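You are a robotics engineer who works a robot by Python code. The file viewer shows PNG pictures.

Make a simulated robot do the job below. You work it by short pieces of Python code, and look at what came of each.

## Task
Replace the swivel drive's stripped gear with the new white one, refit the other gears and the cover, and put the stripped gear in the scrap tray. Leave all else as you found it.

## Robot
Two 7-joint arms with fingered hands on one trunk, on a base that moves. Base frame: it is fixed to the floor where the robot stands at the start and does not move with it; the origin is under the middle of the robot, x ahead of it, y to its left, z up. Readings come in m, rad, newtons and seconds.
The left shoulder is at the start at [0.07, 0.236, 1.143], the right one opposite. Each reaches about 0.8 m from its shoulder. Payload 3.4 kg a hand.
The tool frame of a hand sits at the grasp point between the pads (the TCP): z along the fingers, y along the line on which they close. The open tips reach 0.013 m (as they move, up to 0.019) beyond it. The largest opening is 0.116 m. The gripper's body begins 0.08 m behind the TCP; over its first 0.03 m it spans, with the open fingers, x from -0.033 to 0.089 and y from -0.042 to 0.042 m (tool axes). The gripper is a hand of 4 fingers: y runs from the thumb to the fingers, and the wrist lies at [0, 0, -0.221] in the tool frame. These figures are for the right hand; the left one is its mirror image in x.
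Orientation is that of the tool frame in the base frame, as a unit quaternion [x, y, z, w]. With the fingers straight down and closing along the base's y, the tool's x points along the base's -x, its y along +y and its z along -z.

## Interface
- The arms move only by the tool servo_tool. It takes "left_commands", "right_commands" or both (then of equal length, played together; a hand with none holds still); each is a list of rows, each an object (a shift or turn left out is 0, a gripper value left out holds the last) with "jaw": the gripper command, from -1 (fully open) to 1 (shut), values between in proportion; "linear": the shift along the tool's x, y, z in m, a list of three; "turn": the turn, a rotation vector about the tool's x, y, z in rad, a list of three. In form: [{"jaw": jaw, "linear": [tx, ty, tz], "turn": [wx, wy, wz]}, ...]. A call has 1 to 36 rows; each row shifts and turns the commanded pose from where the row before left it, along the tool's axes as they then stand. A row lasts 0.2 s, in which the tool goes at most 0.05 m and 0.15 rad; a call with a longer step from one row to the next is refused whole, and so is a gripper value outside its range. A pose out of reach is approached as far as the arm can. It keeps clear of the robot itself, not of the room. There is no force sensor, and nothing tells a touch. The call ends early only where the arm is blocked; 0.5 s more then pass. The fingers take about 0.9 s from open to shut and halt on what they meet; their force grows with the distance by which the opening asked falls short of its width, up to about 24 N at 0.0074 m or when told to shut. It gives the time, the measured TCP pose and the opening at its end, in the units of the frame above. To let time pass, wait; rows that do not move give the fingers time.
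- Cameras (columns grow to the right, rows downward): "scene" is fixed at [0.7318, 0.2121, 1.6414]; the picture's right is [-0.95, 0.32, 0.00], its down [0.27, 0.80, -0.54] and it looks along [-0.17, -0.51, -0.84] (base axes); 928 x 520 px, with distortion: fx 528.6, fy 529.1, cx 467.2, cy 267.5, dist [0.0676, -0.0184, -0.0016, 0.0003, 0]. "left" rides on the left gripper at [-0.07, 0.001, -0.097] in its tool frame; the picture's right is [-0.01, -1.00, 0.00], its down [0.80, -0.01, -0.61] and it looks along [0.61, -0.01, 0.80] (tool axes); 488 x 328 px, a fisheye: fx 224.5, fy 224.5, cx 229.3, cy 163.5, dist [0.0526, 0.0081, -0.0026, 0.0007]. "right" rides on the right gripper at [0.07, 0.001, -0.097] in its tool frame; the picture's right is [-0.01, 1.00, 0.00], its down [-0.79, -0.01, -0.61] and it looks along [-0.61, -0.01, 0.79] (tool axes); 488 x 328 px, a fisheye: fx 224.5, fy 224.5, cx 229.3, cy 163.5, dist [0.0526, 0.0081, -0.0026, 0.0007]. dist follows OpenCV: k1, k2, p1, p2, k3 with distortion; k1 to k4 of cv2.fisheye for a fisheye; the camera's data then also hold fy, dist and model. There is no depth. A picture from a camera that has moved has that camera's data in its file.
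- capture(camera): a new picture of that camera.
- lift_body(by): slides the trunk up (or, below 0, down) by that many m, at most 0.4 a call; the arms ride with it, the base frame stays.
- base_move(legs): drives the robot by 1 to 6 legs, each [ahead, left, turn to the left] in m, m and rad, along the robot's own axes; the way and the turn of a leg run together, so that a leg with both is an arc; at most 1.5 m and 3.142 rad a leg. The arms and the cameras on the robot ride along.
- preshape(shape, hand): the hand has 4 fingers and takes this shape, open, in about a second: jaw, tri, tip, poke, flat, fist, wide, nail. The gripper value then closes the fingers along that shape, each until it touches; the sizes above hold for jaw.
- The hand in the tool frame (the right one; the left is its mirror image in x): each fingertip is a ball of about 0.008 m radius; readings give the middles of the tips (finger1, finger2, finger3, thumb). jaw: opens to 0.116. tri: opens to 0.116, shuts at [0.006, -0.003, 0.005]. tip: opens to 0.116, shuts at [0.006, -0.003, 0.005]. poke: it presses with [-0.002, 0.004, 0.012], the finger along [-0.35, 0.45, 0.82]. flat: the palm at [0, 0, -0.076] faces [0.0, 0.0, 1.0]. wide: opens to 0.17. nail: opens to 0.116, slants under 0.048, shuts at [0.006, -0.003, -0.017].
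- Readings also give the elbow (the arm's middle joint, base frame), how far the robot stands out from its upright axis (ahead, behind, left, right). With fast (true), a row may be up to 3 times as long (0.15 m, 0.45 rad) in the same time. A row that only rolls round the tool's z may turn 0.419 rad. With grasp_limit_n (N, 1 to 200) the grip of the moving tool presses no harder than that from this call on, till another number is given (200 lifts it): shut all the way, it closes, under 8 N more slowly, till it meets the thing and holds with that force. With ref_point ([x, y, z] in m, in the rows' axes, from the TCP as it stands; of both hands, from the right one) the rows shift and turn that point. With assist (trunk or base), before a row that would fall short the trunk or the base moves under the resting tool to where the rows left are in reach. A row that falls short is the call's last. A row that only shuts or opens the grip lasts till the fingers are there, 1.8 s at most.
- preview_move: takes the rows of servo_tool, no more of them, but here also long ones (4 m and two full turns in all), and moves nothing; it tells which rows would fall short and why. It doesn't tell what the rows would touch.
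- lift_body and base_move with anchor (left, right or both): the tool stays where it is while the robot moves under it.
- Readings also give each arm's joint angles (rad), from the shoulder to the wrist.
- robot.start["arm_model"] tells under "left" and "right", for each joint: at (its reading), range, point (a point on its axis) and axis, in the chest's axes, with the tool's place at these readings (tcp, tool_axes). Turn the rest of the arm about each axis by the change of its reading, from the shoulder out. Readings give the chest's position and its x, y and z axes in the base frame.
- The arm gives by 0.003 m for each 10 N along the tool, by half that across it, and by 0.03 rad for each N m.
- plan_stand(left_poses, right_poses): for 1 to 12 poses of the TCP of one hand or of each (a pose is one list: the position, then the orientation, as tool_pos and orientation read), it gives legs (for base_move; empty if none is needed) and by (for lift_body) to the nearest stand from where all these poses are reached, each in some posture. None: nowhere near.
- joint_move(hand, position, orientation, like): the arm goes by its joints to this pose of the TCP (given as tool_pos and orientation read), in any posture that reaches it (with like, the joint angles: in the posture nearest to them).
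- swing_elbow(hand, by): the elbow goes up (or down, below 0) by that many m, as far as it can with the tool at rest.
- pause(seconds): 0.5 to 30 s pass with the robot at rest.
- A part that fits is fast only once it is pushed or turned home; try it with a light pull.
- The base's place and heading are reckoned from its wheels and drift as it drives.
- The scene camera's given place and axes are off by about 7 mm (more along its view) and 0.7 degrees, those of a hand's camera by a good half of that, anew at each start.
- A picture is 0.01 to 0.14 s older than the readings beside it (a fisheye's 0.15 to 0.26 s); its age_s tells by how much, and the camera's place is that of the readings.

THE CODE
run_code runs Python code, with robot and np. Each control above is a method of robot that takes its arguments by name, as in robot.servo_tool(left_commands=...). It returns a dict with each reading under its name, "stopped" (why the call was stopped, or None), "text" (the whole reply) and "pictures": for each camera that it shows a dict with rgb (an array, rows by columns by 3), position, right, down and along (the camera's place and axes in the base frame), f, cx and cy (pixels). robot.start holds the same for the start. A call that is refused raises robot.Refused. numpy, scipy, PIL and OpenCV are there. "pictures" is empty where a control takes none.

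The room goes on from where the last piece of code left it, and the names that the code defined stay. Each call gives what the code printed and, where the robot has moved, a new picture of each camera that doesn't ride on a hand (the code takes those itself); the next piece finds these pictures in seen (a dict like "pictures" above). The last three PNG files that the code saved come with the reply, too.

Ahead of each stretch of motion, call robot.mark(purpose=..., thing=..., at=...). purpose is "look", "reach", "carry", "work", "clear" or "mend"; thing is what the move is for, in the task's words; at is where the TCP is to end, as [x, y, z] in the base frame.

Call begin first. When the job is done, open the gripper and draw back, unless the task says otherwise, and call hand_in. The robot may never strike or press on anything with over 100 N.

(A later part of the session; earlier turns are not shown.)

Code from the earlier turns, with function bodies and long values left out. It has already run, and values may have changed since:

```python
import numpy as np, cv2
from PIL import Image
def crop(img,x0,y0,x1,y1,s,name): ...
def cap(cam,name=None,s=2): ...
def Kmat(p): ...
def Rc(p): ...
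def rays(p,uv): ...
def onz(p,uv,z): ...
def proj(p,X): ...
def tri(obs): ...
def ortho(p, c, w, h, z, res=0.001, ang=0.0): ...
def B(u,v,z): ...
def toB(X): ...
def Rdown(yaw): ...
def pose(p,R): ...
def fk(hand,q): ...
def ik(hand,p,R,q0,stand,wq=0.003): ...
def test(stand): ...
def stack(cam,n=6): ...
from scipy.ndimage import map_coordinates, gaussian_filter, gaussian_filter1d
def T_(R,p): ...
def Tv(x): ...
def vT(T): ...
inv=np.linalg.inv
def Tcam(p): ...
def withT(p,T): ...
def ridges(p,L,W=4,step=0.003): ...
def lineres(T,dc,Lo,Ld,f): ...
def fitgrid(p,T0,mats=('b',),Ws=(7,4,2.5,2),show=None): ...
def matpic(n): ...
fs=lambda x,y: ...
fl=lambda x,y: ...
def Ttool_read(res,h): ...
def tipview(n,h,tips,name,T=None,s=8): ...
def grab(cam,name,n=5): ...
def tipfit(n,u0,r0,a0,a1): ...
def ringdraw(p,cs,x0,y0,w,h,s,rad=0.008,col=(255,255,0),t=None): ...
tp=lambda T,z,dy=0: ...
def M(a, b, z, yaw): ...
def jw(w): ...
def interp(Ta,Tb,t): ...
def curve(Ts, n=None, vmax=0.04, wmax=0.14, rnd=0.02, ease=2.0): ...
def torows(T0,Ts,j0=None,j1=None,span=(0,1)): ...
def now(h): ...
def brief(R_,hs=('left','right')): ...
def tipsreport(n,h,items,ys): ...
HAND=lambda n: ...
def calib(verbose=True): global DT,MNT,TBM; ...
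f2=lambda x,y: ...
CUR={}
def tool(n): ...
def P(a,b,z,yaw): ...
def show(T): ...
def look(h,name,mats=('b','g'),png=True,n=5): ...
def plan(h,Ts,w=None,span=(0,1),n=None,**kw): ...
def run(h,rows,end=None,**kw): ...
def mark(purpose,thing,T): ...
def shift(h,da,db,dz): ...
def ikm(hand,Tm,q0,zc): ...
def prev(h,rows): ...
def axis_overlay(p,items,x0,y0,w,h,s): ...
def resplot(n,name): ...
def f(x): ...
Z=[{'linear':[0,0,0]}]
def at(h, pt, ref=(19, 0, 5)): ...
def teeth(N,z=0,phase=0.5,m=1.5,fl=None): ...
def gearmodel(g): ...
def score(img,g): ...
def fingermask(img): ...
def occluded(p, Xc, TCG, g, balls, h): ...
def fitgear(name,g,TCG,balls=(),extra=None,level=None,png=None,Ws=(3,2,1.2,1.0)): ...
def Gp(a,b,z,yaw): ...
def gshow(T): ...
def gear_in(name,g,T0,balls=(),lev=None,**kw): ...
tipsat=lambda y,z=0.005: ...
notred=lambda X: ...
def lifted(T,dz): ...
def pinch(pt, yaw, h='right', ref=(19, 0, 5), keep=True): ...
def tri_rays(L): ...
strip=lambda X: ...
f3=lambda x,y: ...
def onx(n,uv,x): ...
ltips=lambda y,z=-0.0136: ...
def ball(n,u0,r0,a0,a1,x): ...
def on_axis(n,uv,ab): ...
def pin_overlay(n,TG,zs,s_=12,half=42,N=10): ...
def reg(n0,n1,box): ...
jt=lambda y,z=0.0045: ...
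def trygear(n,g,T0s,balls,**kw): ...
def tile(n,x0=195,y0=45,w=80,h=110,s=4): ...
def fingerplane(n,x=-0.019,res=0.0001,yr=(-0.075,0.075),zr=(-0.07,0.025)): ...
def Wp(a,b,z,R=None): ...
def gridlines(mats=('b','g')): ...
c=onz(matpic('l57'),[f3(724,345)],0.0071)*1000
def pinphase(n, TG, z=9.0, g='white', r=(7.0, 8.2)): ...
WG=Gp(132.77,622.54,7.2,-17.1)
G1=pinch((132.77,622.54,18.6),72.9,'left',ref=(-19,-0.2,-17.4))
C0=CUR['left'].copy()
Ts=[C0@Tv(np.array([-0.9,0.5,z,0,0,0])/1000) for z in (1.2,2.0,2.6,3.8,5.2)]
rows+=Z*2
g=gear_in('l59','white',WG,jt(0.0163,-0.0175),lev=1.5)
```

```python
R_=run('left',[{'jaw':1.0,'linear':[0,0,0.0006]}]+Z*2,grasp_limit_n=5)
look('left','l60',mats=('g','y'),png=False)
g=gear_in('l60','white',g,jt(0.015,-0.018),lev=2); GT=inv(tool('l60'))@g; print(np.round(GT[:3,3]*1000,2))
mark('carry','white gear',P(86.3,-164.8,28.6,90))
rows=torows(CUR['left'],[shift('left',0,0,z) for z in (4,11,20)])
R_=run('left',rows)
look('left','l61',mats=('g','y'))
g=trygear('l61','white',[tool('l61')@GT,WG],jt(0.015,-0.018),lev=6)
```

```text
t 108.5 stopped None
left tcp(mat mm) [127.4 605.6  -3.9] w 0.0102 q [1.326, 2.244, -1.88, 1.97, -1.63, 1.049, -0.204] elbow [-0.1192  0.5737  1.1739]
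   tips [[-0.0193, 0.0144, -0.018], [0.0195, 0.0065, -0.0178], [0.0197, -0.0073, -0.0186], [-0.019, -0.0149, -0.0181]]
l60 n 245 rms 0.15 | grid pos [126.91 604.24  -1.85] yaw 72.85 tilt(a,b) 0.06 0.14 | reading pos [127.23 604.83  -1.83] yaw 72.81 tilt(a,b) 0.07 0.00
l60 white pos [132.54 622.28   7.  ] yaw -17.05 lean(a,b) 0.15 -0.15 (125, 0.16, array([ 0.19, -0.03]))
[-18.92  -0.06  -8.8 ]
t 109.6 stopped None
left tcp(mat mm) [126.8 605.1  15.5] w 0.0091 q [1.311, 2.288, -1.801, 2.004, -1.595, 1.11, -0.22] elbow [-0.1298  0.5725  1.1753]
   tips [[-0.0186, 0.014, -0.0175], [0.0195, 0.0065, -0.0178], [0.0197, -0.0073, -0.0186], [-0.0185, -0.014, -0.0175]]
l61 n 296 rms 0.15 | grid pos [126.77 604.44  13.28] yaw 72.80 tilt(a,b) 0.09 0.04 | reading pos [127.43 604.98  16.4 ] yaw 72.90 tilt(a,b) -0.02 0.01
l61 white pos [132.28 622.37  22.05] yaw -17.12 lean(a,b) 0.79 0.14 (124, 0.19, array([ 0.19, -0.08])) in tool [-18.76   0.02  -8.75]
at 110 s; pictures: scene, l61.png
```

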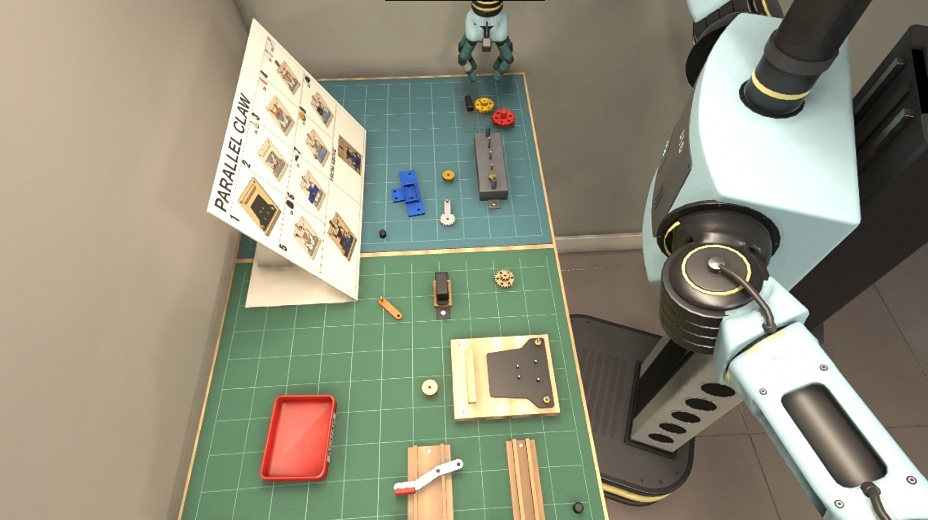

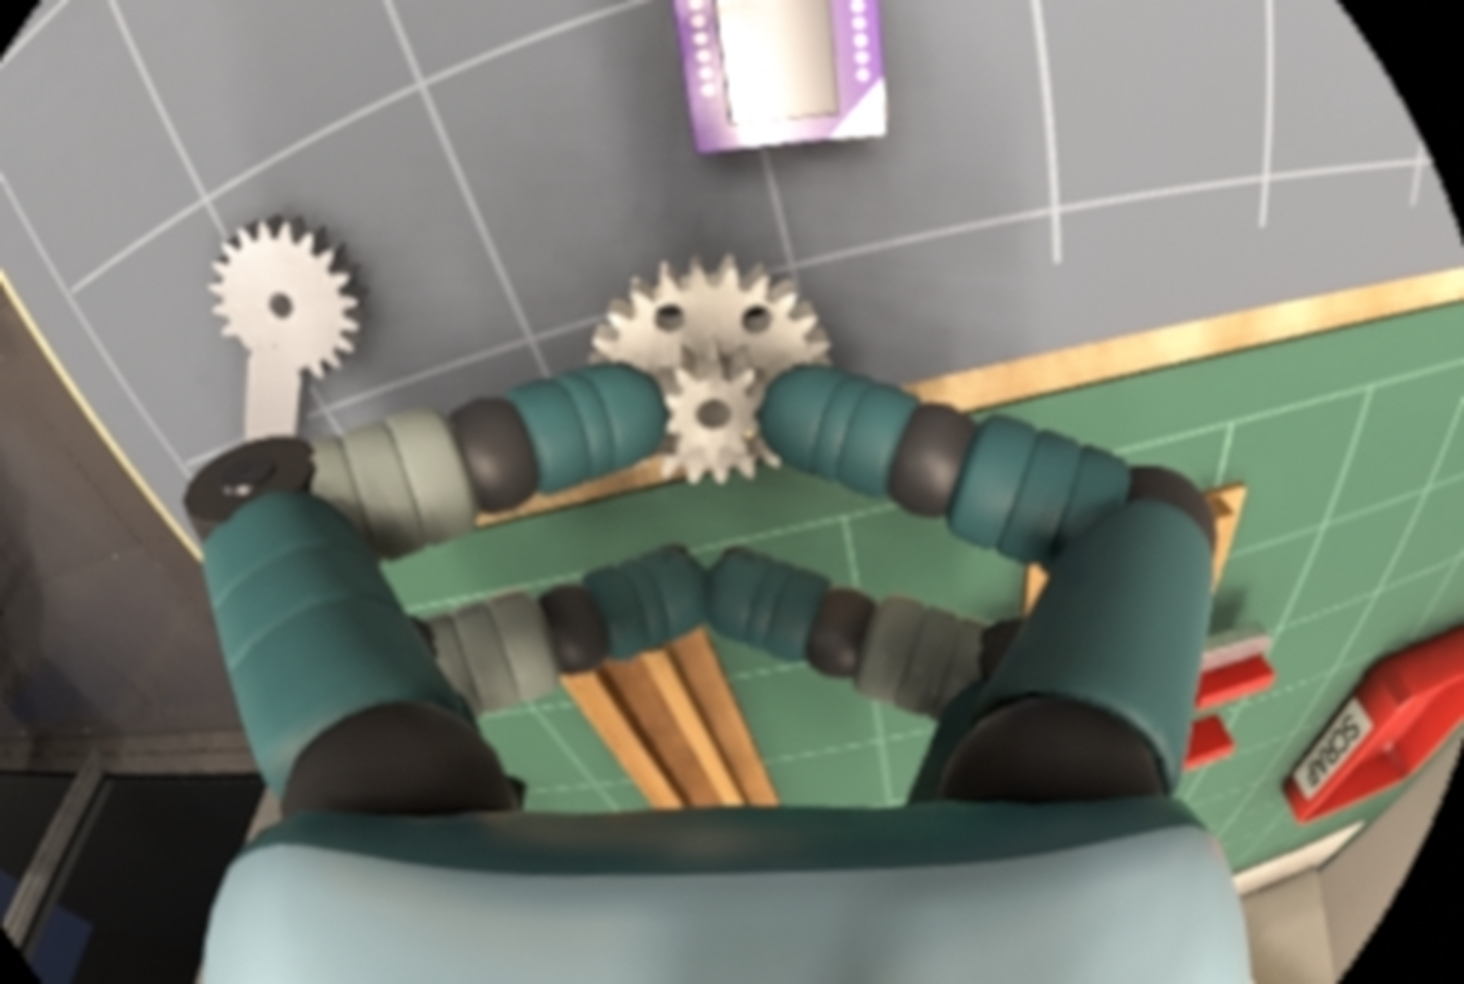

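```python
GT=inv(tool('l61'))@g
CUR['left'][2,3]=0.0165
GTn=T_(np.eye(3),GT[:3,3])
HV=pinch((86.3,-145.85,58.0),90.0,'left',ref=tuple(GT[:3,3]*1000)); print(show(HV),gshow(HV@GT))
Ra=CUR['left']
def Wi(a,b,z,f): return T_(interp(Ra,HV,f)[:3,:3],np.array([a,b,z])/1000)
way=[Wi(130,598,52,0.02),Wi(178,460,70,0.25),Wi(192,350,72,0.45),Wi(180,260,72,0.6),Wi(130,140,72,0.8),Wi(90,-50,77,1),lifted(HV,25),HV]
c=curve([CUR['left']]+way,vmax=0.046,rnd=0.018,ease=3.0)
for T in c: print(np.round(T[:3,3]*1000,1),end=' ')
rows=torows(CUR['left'],c)+Z*2; print(len(rows))
if prev('left',rows):
    mark('carry','white gear',lifted(HV,-21))
    R_=run('left',rows)
    look('left','l62')
    g=trygear('l62','white',[tool('l62')@GT],jt(0.015,-0.018),lev=6)
```

```text
pos [  86.33 -164.6    49.23] yaw 90.00 tilt(a,b) 0.08 0.06 pos [  86.3  -145.85   58.  ] yaw 0.07 lean(a,b) 0.71 0.37
[127.4 603.1  23.9] [129.9 597.7  44.2] [140.1 568.9  55.8] [154.7 527.   61.3] [169.3 485.1  66.7] [180.3 442.2  70.3] [185.9 397.9  71.1] [190.8 353.6  71.9] [186.6 309.3  72. ] [180.1 265.2  72. ] [164.8 223.4  72. ] [147.6 182.2  72. ] [131.1 140.7  72.1] [121.   97.2  73.1] [111.8  53.5  74.3] [102.6   9.8  75.4] [ 93.4 -33.9  76.6] [ 89.1 -78.2  76.3] [  87.7 -122.9   75.2] [  86.6 -157.5   71.9] [  86.3 -164.6   56.6] [  86.3 -164.6   49.2] 24
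preview: every row is in reach
t 115.3 stopped None
left tcp(mat mm) [  89.6 -164.3   46.5] w 0.0091 q [1.354, -0.288, -1.559, 1.054, -1.789, 1.531, 1.723] elbow [0.1255 0.1162 1.0882]
   tips [[-0.0186, 0.014, -0.0175], [0.0195, 0.0065, -0.0178], [0.0197, -0.0073, -0.0186], [-0.0185, -0.014, -0.0175]]
l62 n 294 rms 0.17 | grid pos [  91.04 -165.55   47.77] yaw 90.06 tilt(a,b) -0.00 -0.12 | reading pos [  91.03 -164.33   48.54] yaw 90.03 tilt(a,b) 0.02 -0.15
l62 white pos [  91.18 -146.78   55.88] yaw 0.05 lean(a,b) 1.70 0.56 (84, 0.22, array([ 0.13, -0.15])) in tool [-18.75  -0.16  -8.15]
at 115 s; pictures: scene, l62.png
```

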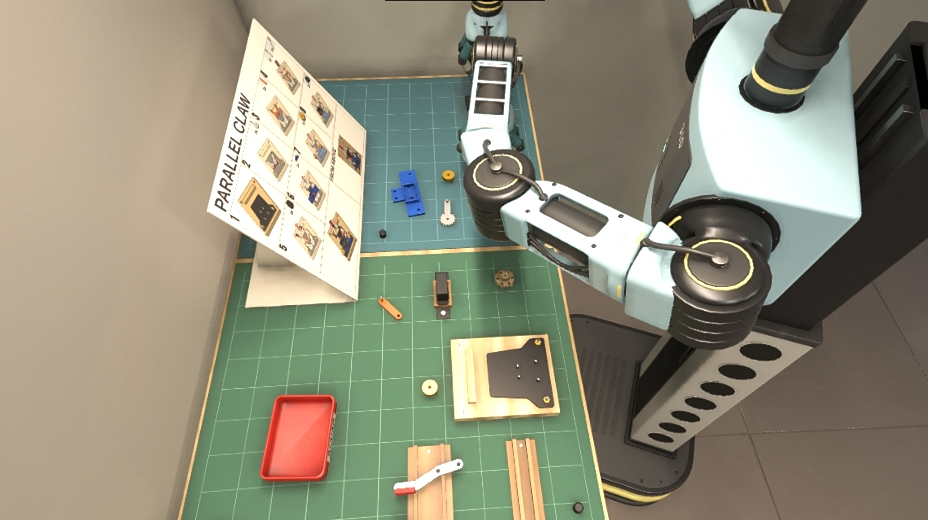

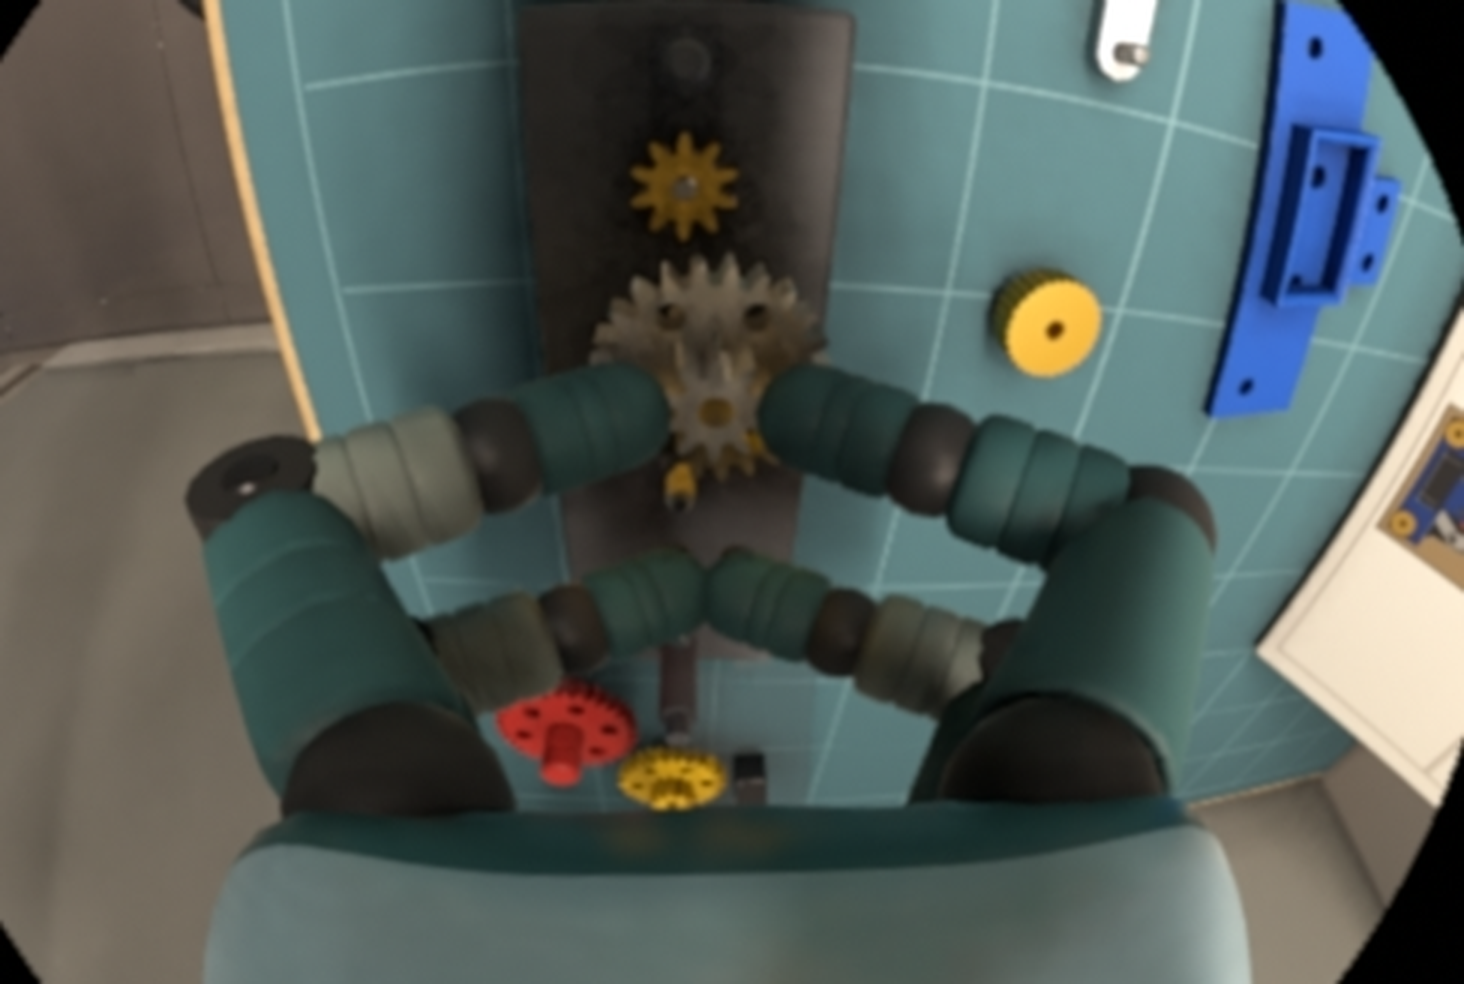

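```python
def bore(g,h=7.1): return (g@np.array([0,0,-h/1000,1]))[:3]*1000
e=np.array([86.25,-145.8])-bore(g)[:2]; print(e)
rows=torows(CUR['left'],[shift('left',0.45*e[0],0.45*e[1],-0.3),shift('left',0.9*e[0],0.9*e[1],-1.0),shift('left',e[0],e[1],-2.2)])+Z*2
R_=run('left',rows)
GT=inv(tool('l62'))@g
look('left','l63')
g=trygear('l63','white',[tool('l63')@GT],jt(0.015,-0.018),lev=6); print(bore(g))
```

```text
[-4.7196  1.0493]
t 116.7 stopped None
left tcp(mat mm) [  86.3 -162.1   44.6] w 0.0083 q [1.349, -0.284, -1.564, 1.073, -1.792, 1.529, 1.74] elbow [0.1267 0.1202 1.0877]
   tips [[-0.0186, 0.014, -0.0175], [0.0195, 0.0065, -0.0178], [0.0197, -0.0073, -0.0186], [-0.0186, -0.0137, -0.0192]]
l63 n 279 rms 0.15 | grid pos [  86.45 -164.17   45.56] yaw 90.06 tilt(a,b) -0.02 -0.14 | reading pos [  85.92 -163.99   45.27] yaw 90.14 tilt(a,b) 0.08 -0.10
l63 white pos [  86.8  -146.02   52.87] yaw -0.06 lean(a,b) -2.94 2.71 (72, 0.19, array([0.19, 0.03])) in tool [-18.14  -0.37  -7.36]
[  87.1625 -146.3561   45.7908]
at 117 s; pictures: scene, l63.png
```

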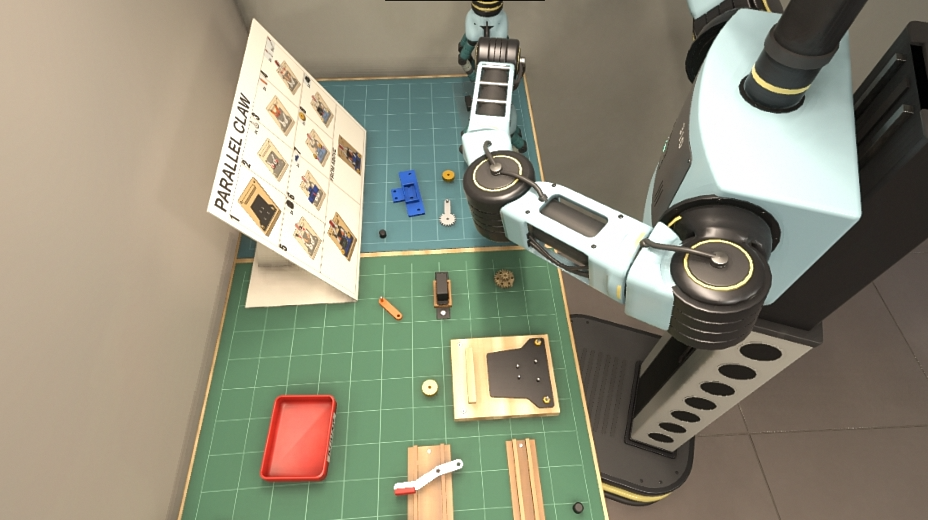

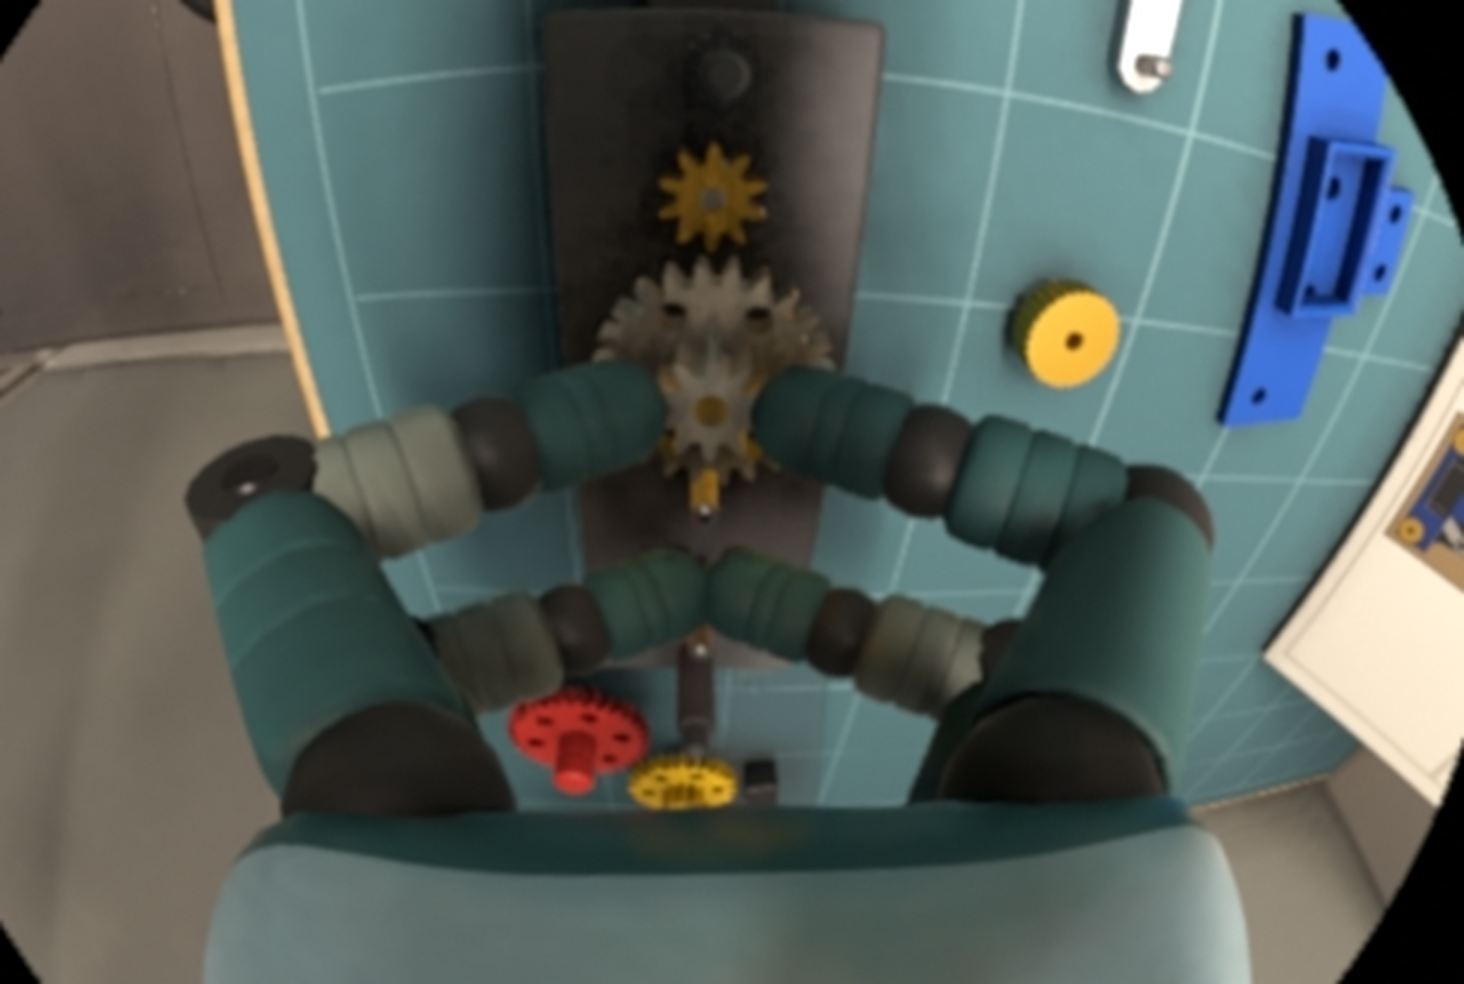

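```python
rows=torows(CUR['left'],[shift('left',-0.15,0,-1.5),shift('left',-0.2,-0.05,-3.3),shift('left',-0.2,-0.1,-5.3),shift('left',-0.2,-0.1,-7.5)])+Z*2
R_=run('left',rows)
look('left','l64')
g=trygear('l64','white',[tool('l64')@GT,Gp(86.25,-145.8,45,0),Gp(86.25,-145.8,43,0)],jt(0.015,-0.018),lev=6); print(bore(g))
```

```text
t 118.5 stopped None
left tcp(mat mm) [  85.  -163.2   37.6] w 0.0 q [1.337, -0.288, -1.576, 1.065, -1.799, 1.515, 1.737] elbow [0.1256 0.1184 1.0876]
   tips [[-0.0191, 0.0061, -0.0168], [0.0185, 0.006, -0.0158], [0.02, -0.0053, -0.0157], [-0.0195, -0.0064, -0.0167]]
l64 n 274 rms 0.15 | grid pos [  85.58 -164.2    38.16] yaw 90.03 tilt(a,b) -0.05 -0.18 | reading pos [  85.18 -163.67   38.27] yaw 90.15 tilt(a,b) 0.01 -0.18
Traceback (most recent call last):
  File "code97", line 4, in <module>
    g=trygear('l64','white',[tool('l64')@GT,Gp(86.25,-145.8,45,0),Gp(86.25,-145.8,43,0)],jt(0.015,-0.018),lev=6); print(bore(g))
                                                                                                                        ~~~~^^^
  File "code96", line 1, in bore
    def bore(g,h=7.1): return (g@np.array([0,0,-h/1000,1]))[:3]*1000
                               ~^~~~~~~~~~~~~~~~~~~~~~~~~~
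ValueError: matmul: Input operand 0 does not have enough dimensions (has 0, gufunc core with signature (n?,k),(k,m?)->(n?,m?) requires 1)
at 119 s; pictures: scene, l64.png
```

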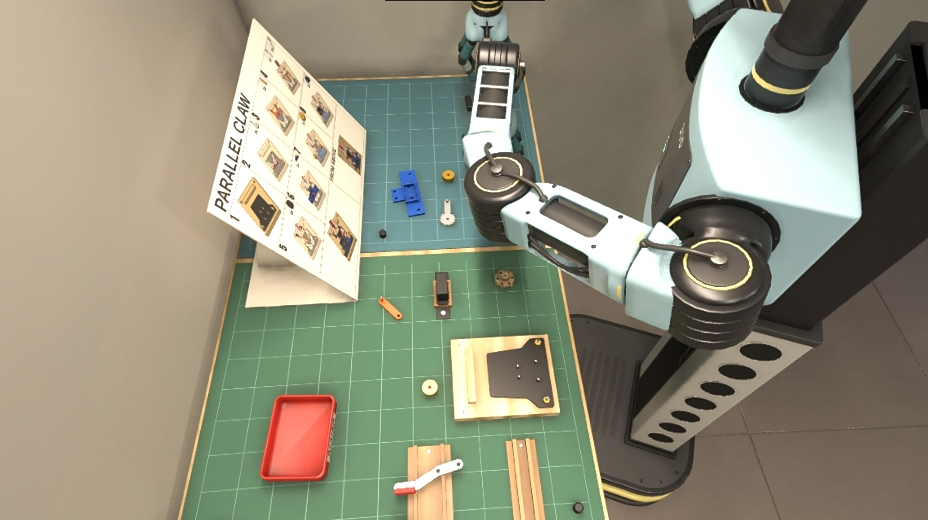

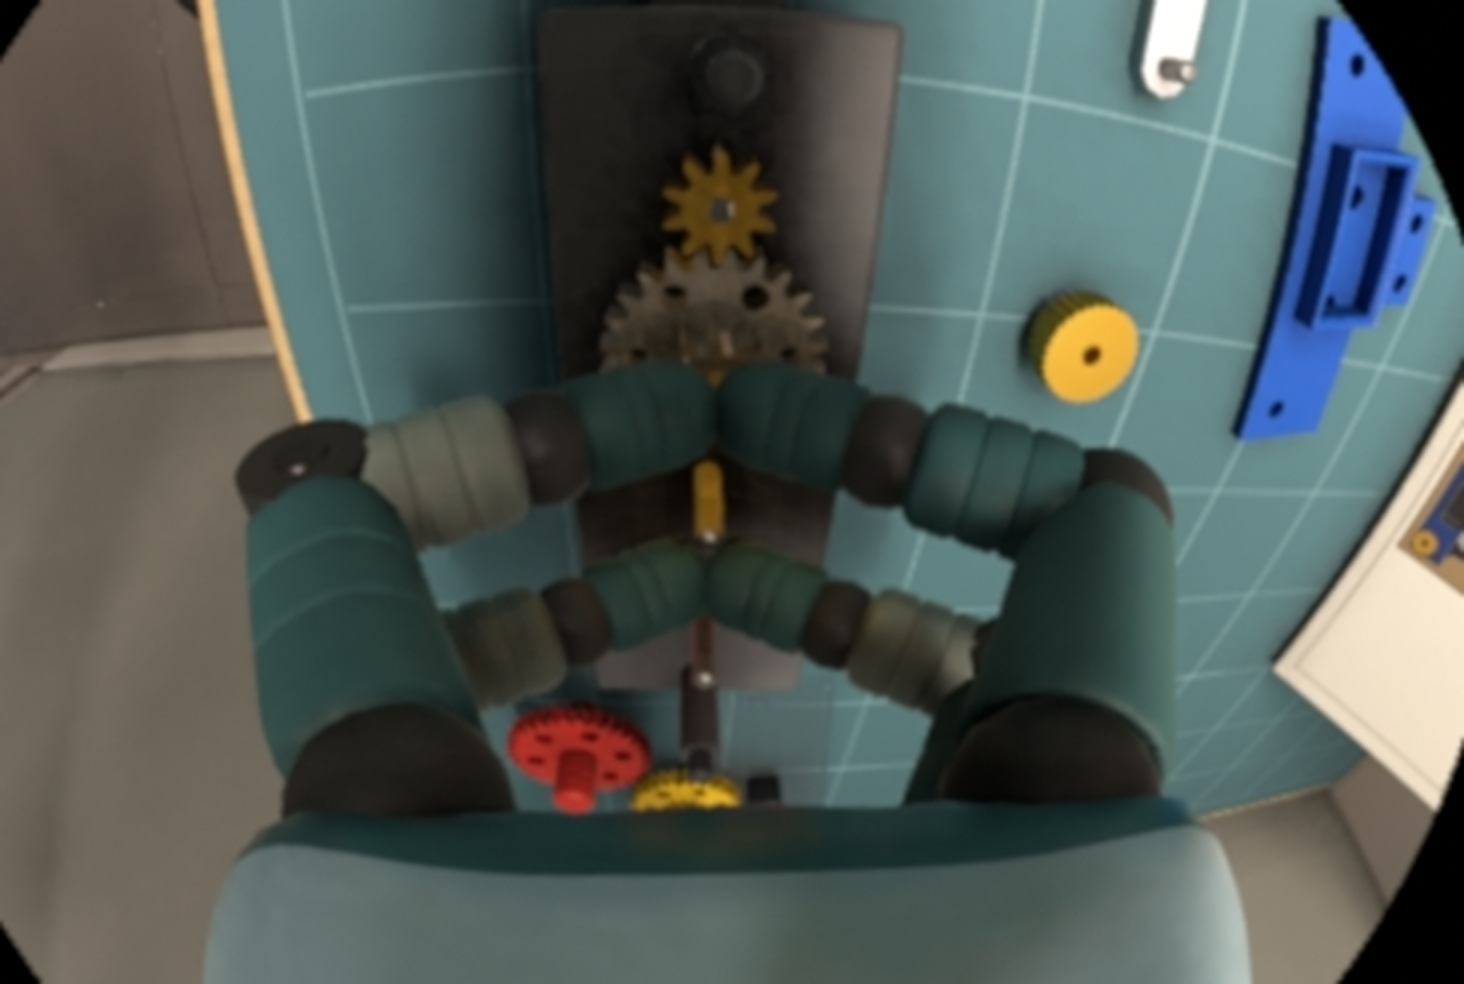

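```python
g=trygear('l64','white',[Gp(86.25,-145.8,z,y) for z in (37,39.5,42) for y in (-4,0,4)],jt(0.006,-0.017),lev=1.0)
g=gear_in('l64','white',g,jt(0.006,-0.017),lev=1.0,png='wg.png')
```

```text
l64 white pos [  86.4  -145.68   37.06] yaw 1.58 lean(a,b) -0.08 -1.21 (102, 0.19, array([ 0.37, -0.03])) in tool [-18.52  -0.83   1.04]
l64 white pos [  86.39 -145.67   37.09] yaw 1.55 lean(a,b) -0.00 -1.22 (102, 0.19, array([ 0.35, -0.04]))
at 119 s; pictures: wg.png
```

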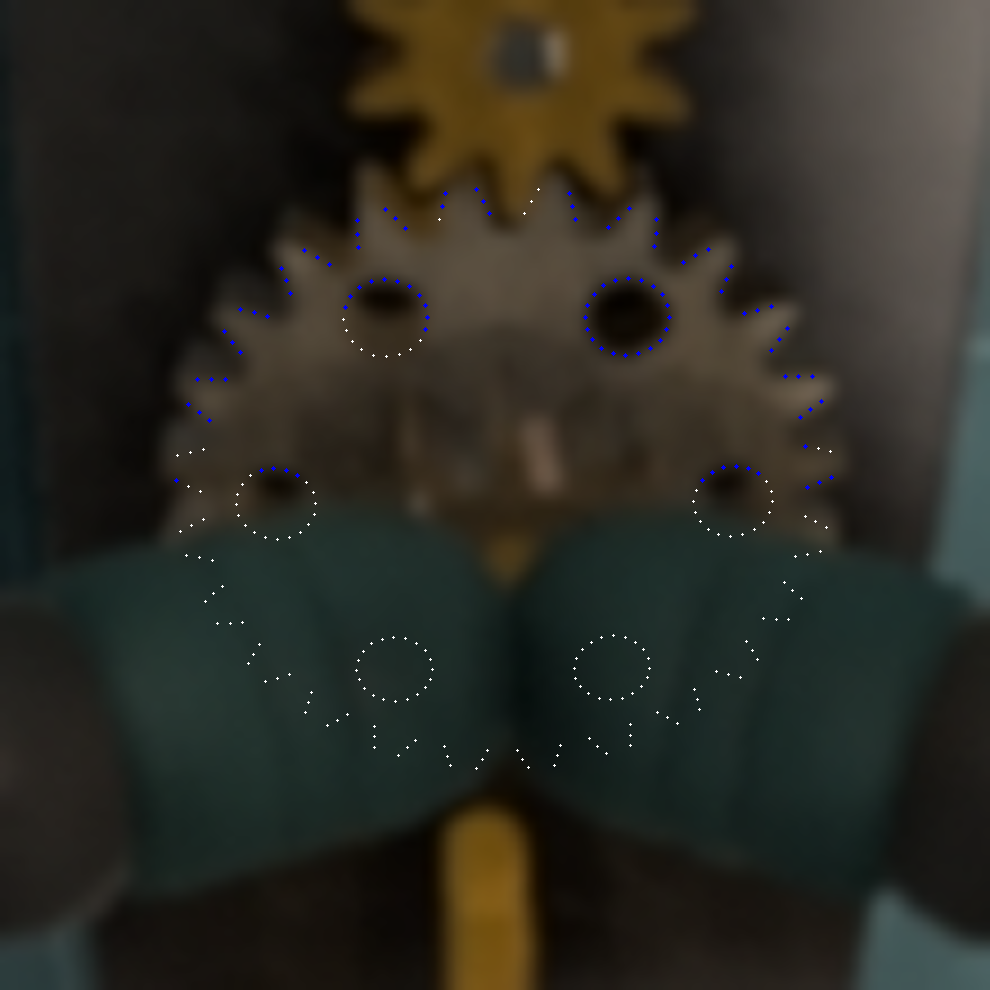

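```python
WHITE=g
look('right','r30')
c=onz(matpic('r30'),[np.array([229.,100.])],0.0137); print(c)
YG=trygear('r30','yellow',[Gp(a,b,13.7,y) for y in range(0,60,4) for a,b in ((85,-351),)],tipsat(0.025),lev=2)
```

```text
r30 n 427 rms 0.16 | grid pos [  83.94 -369.08   92.1 ] yaw -94.17 tilt(a,b) -0.33 0.26 | reading pos [  83.58 -367.82   92.89] yaw -94.16 tilt(a,b) -0.35 0.14
[ 0.0829 -0.37    0.0137]
r30 yellow pos [  85.31 -350.07   17.63] yaw 36.97 lean(a,b) 14.69 -20.57 (86, 0.31, array([-0.58, -0.03])) in tool [18.75  0.43 74.54]
at 119 s; pictures: r30.png
```

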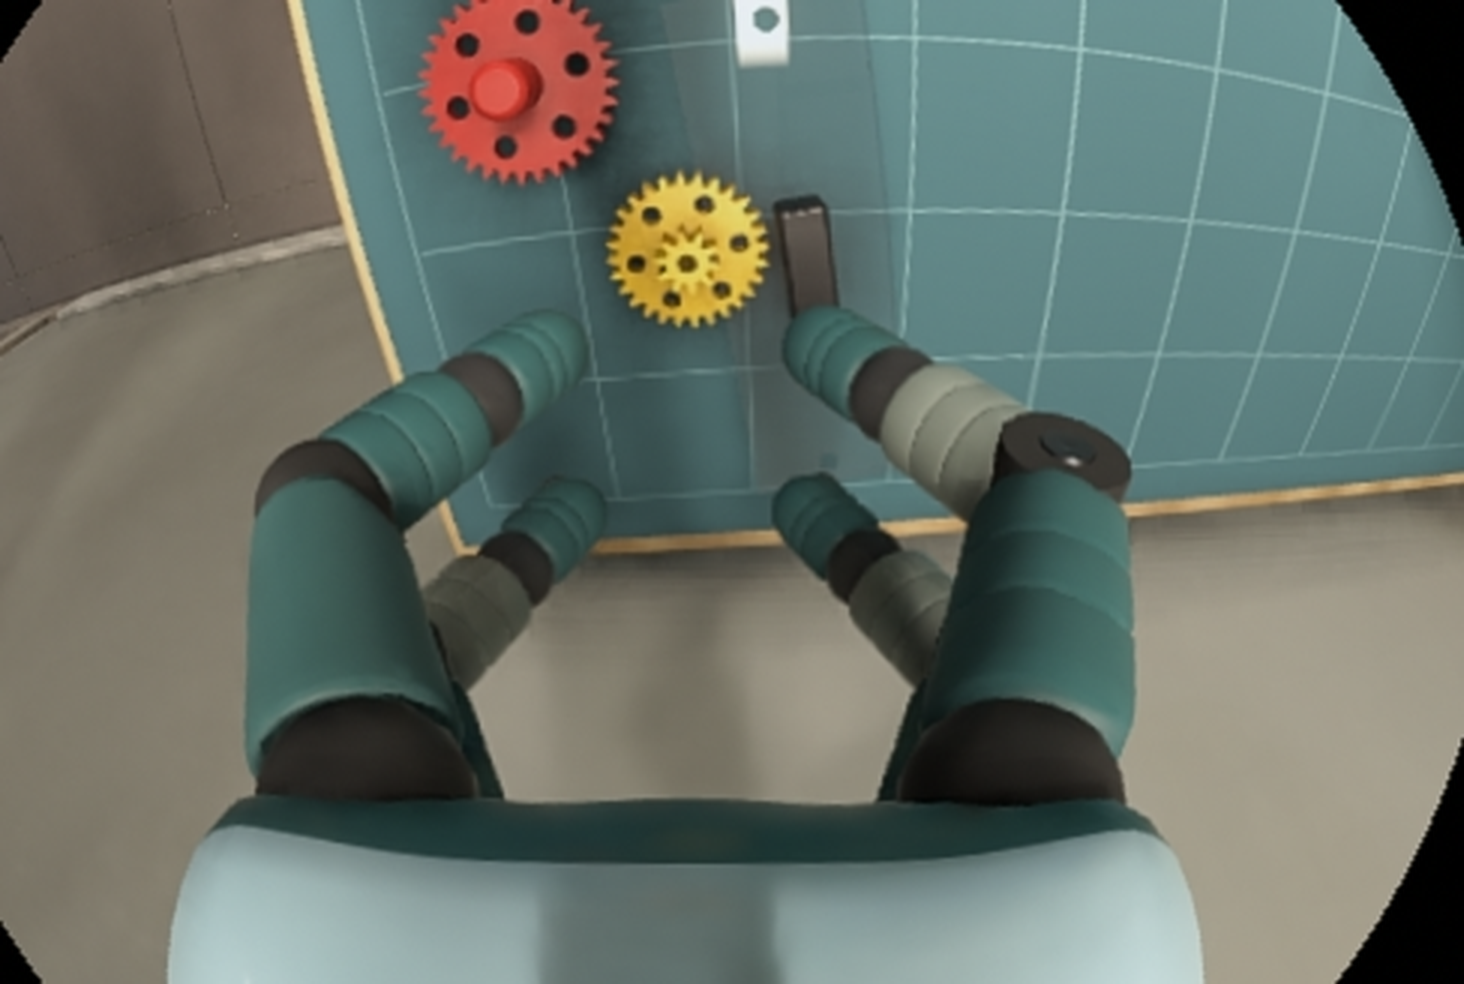

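```python
q=matpic('r30')
H=[(705,204),(739,243),(722,290),(672,299),(636,264),(652,215)]
X=np.array([onz(q,[f3(*h)],0.0137) for h in H])*1000; c=X.mean(0); print(c,np.round(np.hypot(*(X-c)[:,:2].T),2),np.round(np.degrees(np.arctan2((X-c)[:,1],(X-c)[:,0])),1))
y0=np.mean(np.degrees(np.arctan2((X-c)[:,1],(X-c)[:,0]))%60); print(y0)
for k in range(3):
    try:
        g=gear_in('r30','yellow',Gp(c[0],c[1],13.7,y0+60*k),tipsat(0.025),lev=1.0,Ws=(1.5,1.2,1.0),png=f'y{k}.png'); print(pinphase('r30',g,9,'yellow'))
    except Exception as e: print(k,e)
```

```text
[  84.041  -355.6707   13.7   ] [14.67 14.38 14.6  14.45 14.71 14.48] [  66.6    7.2  -53.3 -113.  -172.6  126.4]
6.8976170554396745
r30 yellow pos [  83.96 -355.17   15.32] yaw 6.95 lean(a,b) 0.45 0.02 (277, 0.17, array([0.07, 0.01]))
[(18.3, 16.2), (18.4, 14.6), (18.5, 11.9), (18.5, 8.1)]
r30 yellow pos [  83.95 -355.2    15.37] yaw 66.96 lean(a,b) 0.09 -0.25 (109, 0.13, array([0.05, 0.  ]))
[(30.3, 16.2), (30.4, 14.8), (30.5, 12.2), (30.5, 8.6)]
r30 yellow pos [  83.95 -355.2    15.38] yaw 126.95 lean(a,b) 0.06 -0.06 (108, 0.14, array([0.06, 0.  ]))
[(6.3, 16.2), (6.4, 14.7), (6.5, 12.1), (6.5, 8.4)]
at 119 s; pictures: y0.png, y1.png, y2.png
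```

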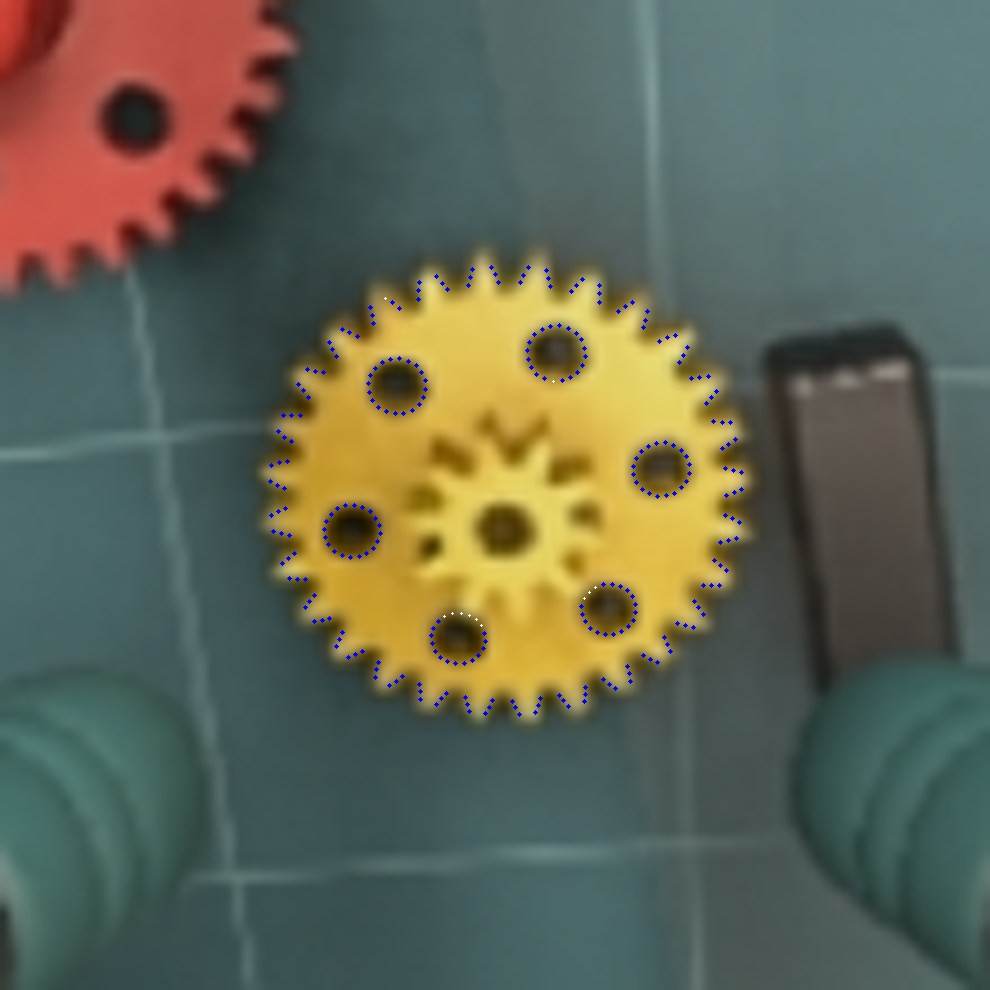

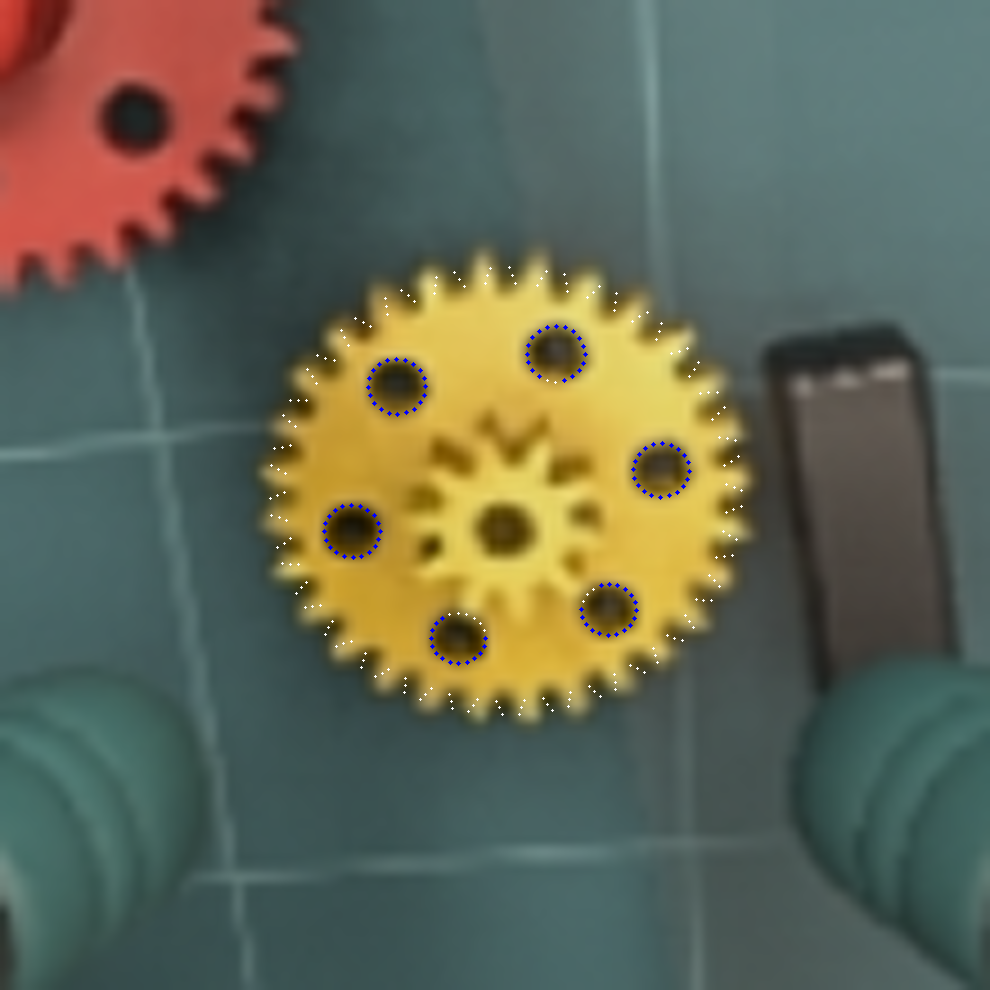

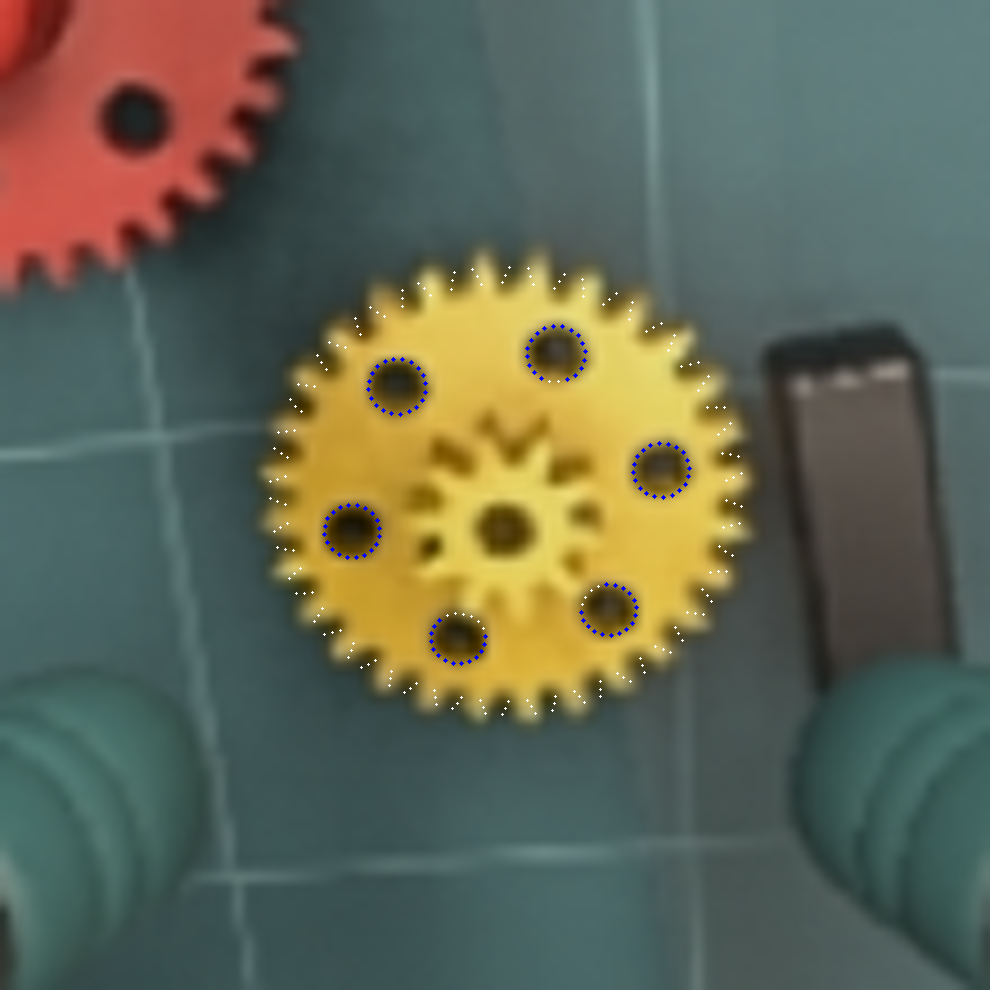

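```python
YG=Gp(83.96,-355.2,14.8,6.95)
q0=np.array(R_['right_joint angles']); print(q0)
for nm,pt,Y in [('pick',(83.96,-355.2,24),-83),('pick',(83.96,-355.2,24),-119),('put',(86.1,-174.6,54),-52),('put',(86.1,-174.6,54),-126.5),('over',(86.1,-241,100),-124)]:
    T=pinch(pt,Y,'right',ref=(19,0,-17.3)); q,e,m,el=ikm('right',T,q0,1.143); print(nm,Y,np.round(q,2),round(e,4),round(m,2),el)
def shaftview(n,ab,zs,half=22,s_=12):
    p=matpic(n); c=proj(p,np.array([ab[0],ab[1],np.mean(zs)])/1000).astype(int); x0,y0=c[0]-half,c[1]-half
    im=cv2.resize(p['rgb'][y0:y0+2*half,x0:x0+2*half],None,fx=s_,fy=s_,interpolation=cv2.INTER_CUBIC).astype(float); im=np.clip(255*(im/np.percentile(im,99.5))**0.8,0,255).astype(np.uint8).copy()
    an=np.linspace(0,2*np.pi,20,endpoint=False)
    for z,col in zip(zs,[(255,0,0),(0,255,0),(0,128,255),(255,0,255)]):
        for q in proj(p,np.c_[ab[0]+2.5*np.cos(an),ab[1]+2.5*np.sin(an),np.full(20,z)]/1000): cv2.circle(im,(int((q[0]-x0+.5)*s_),int((q[1]-y0+.5)*s_)),1,col,-1)
    cv2.putText(im,n+str(zs),(5,20),0,0.6,(255,255,0),1); return im
Image.fromarray(np.vstack([np.hstack([shaftview(n,(86.1,-174.62),(30,47,51,55)) for n in ('l41','l42','l50')]),np.hstack([shaftview(n,(86.3,-206.9),(30,53,57,61)) for n in ('l41','l42','l50')])])).save('shafts.png')
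```

```text
[-0.897  2.187  0.585  1.676  1.93  -1.157  0.154]
pick -83 [-1.04  2.4   0.36  1.56  2.13 -0.83 -0.16] 0.0002 0.11 [-0.1222 -0.3691  1.2265]
pick -119 [-1.01  2.37  0.34  1.61  2.09 -0.81  0.5 ] 0.0001 0.14 [-0.1328 -0.3731  1.2291]
put -52 [-1.08  2.5   0.72  1.93  1.8  -0.95  0.01] 0.0004 0.06 [-0.0924 -0.3492  1.2329]
put -126.5 [-1.04  2.45  0.67  2.03  1.76 -0.93  1.35] 0.0002 0.11 [-0.1079 -0.3569  1.238 ]
over -124 [-0.88  2.3   0.6   1.96  1.88 -1.05  1.03] 0.0 0.27 [-0.156  -0.3741  1.2495]
at 119 s; pictures: shafts.png
```

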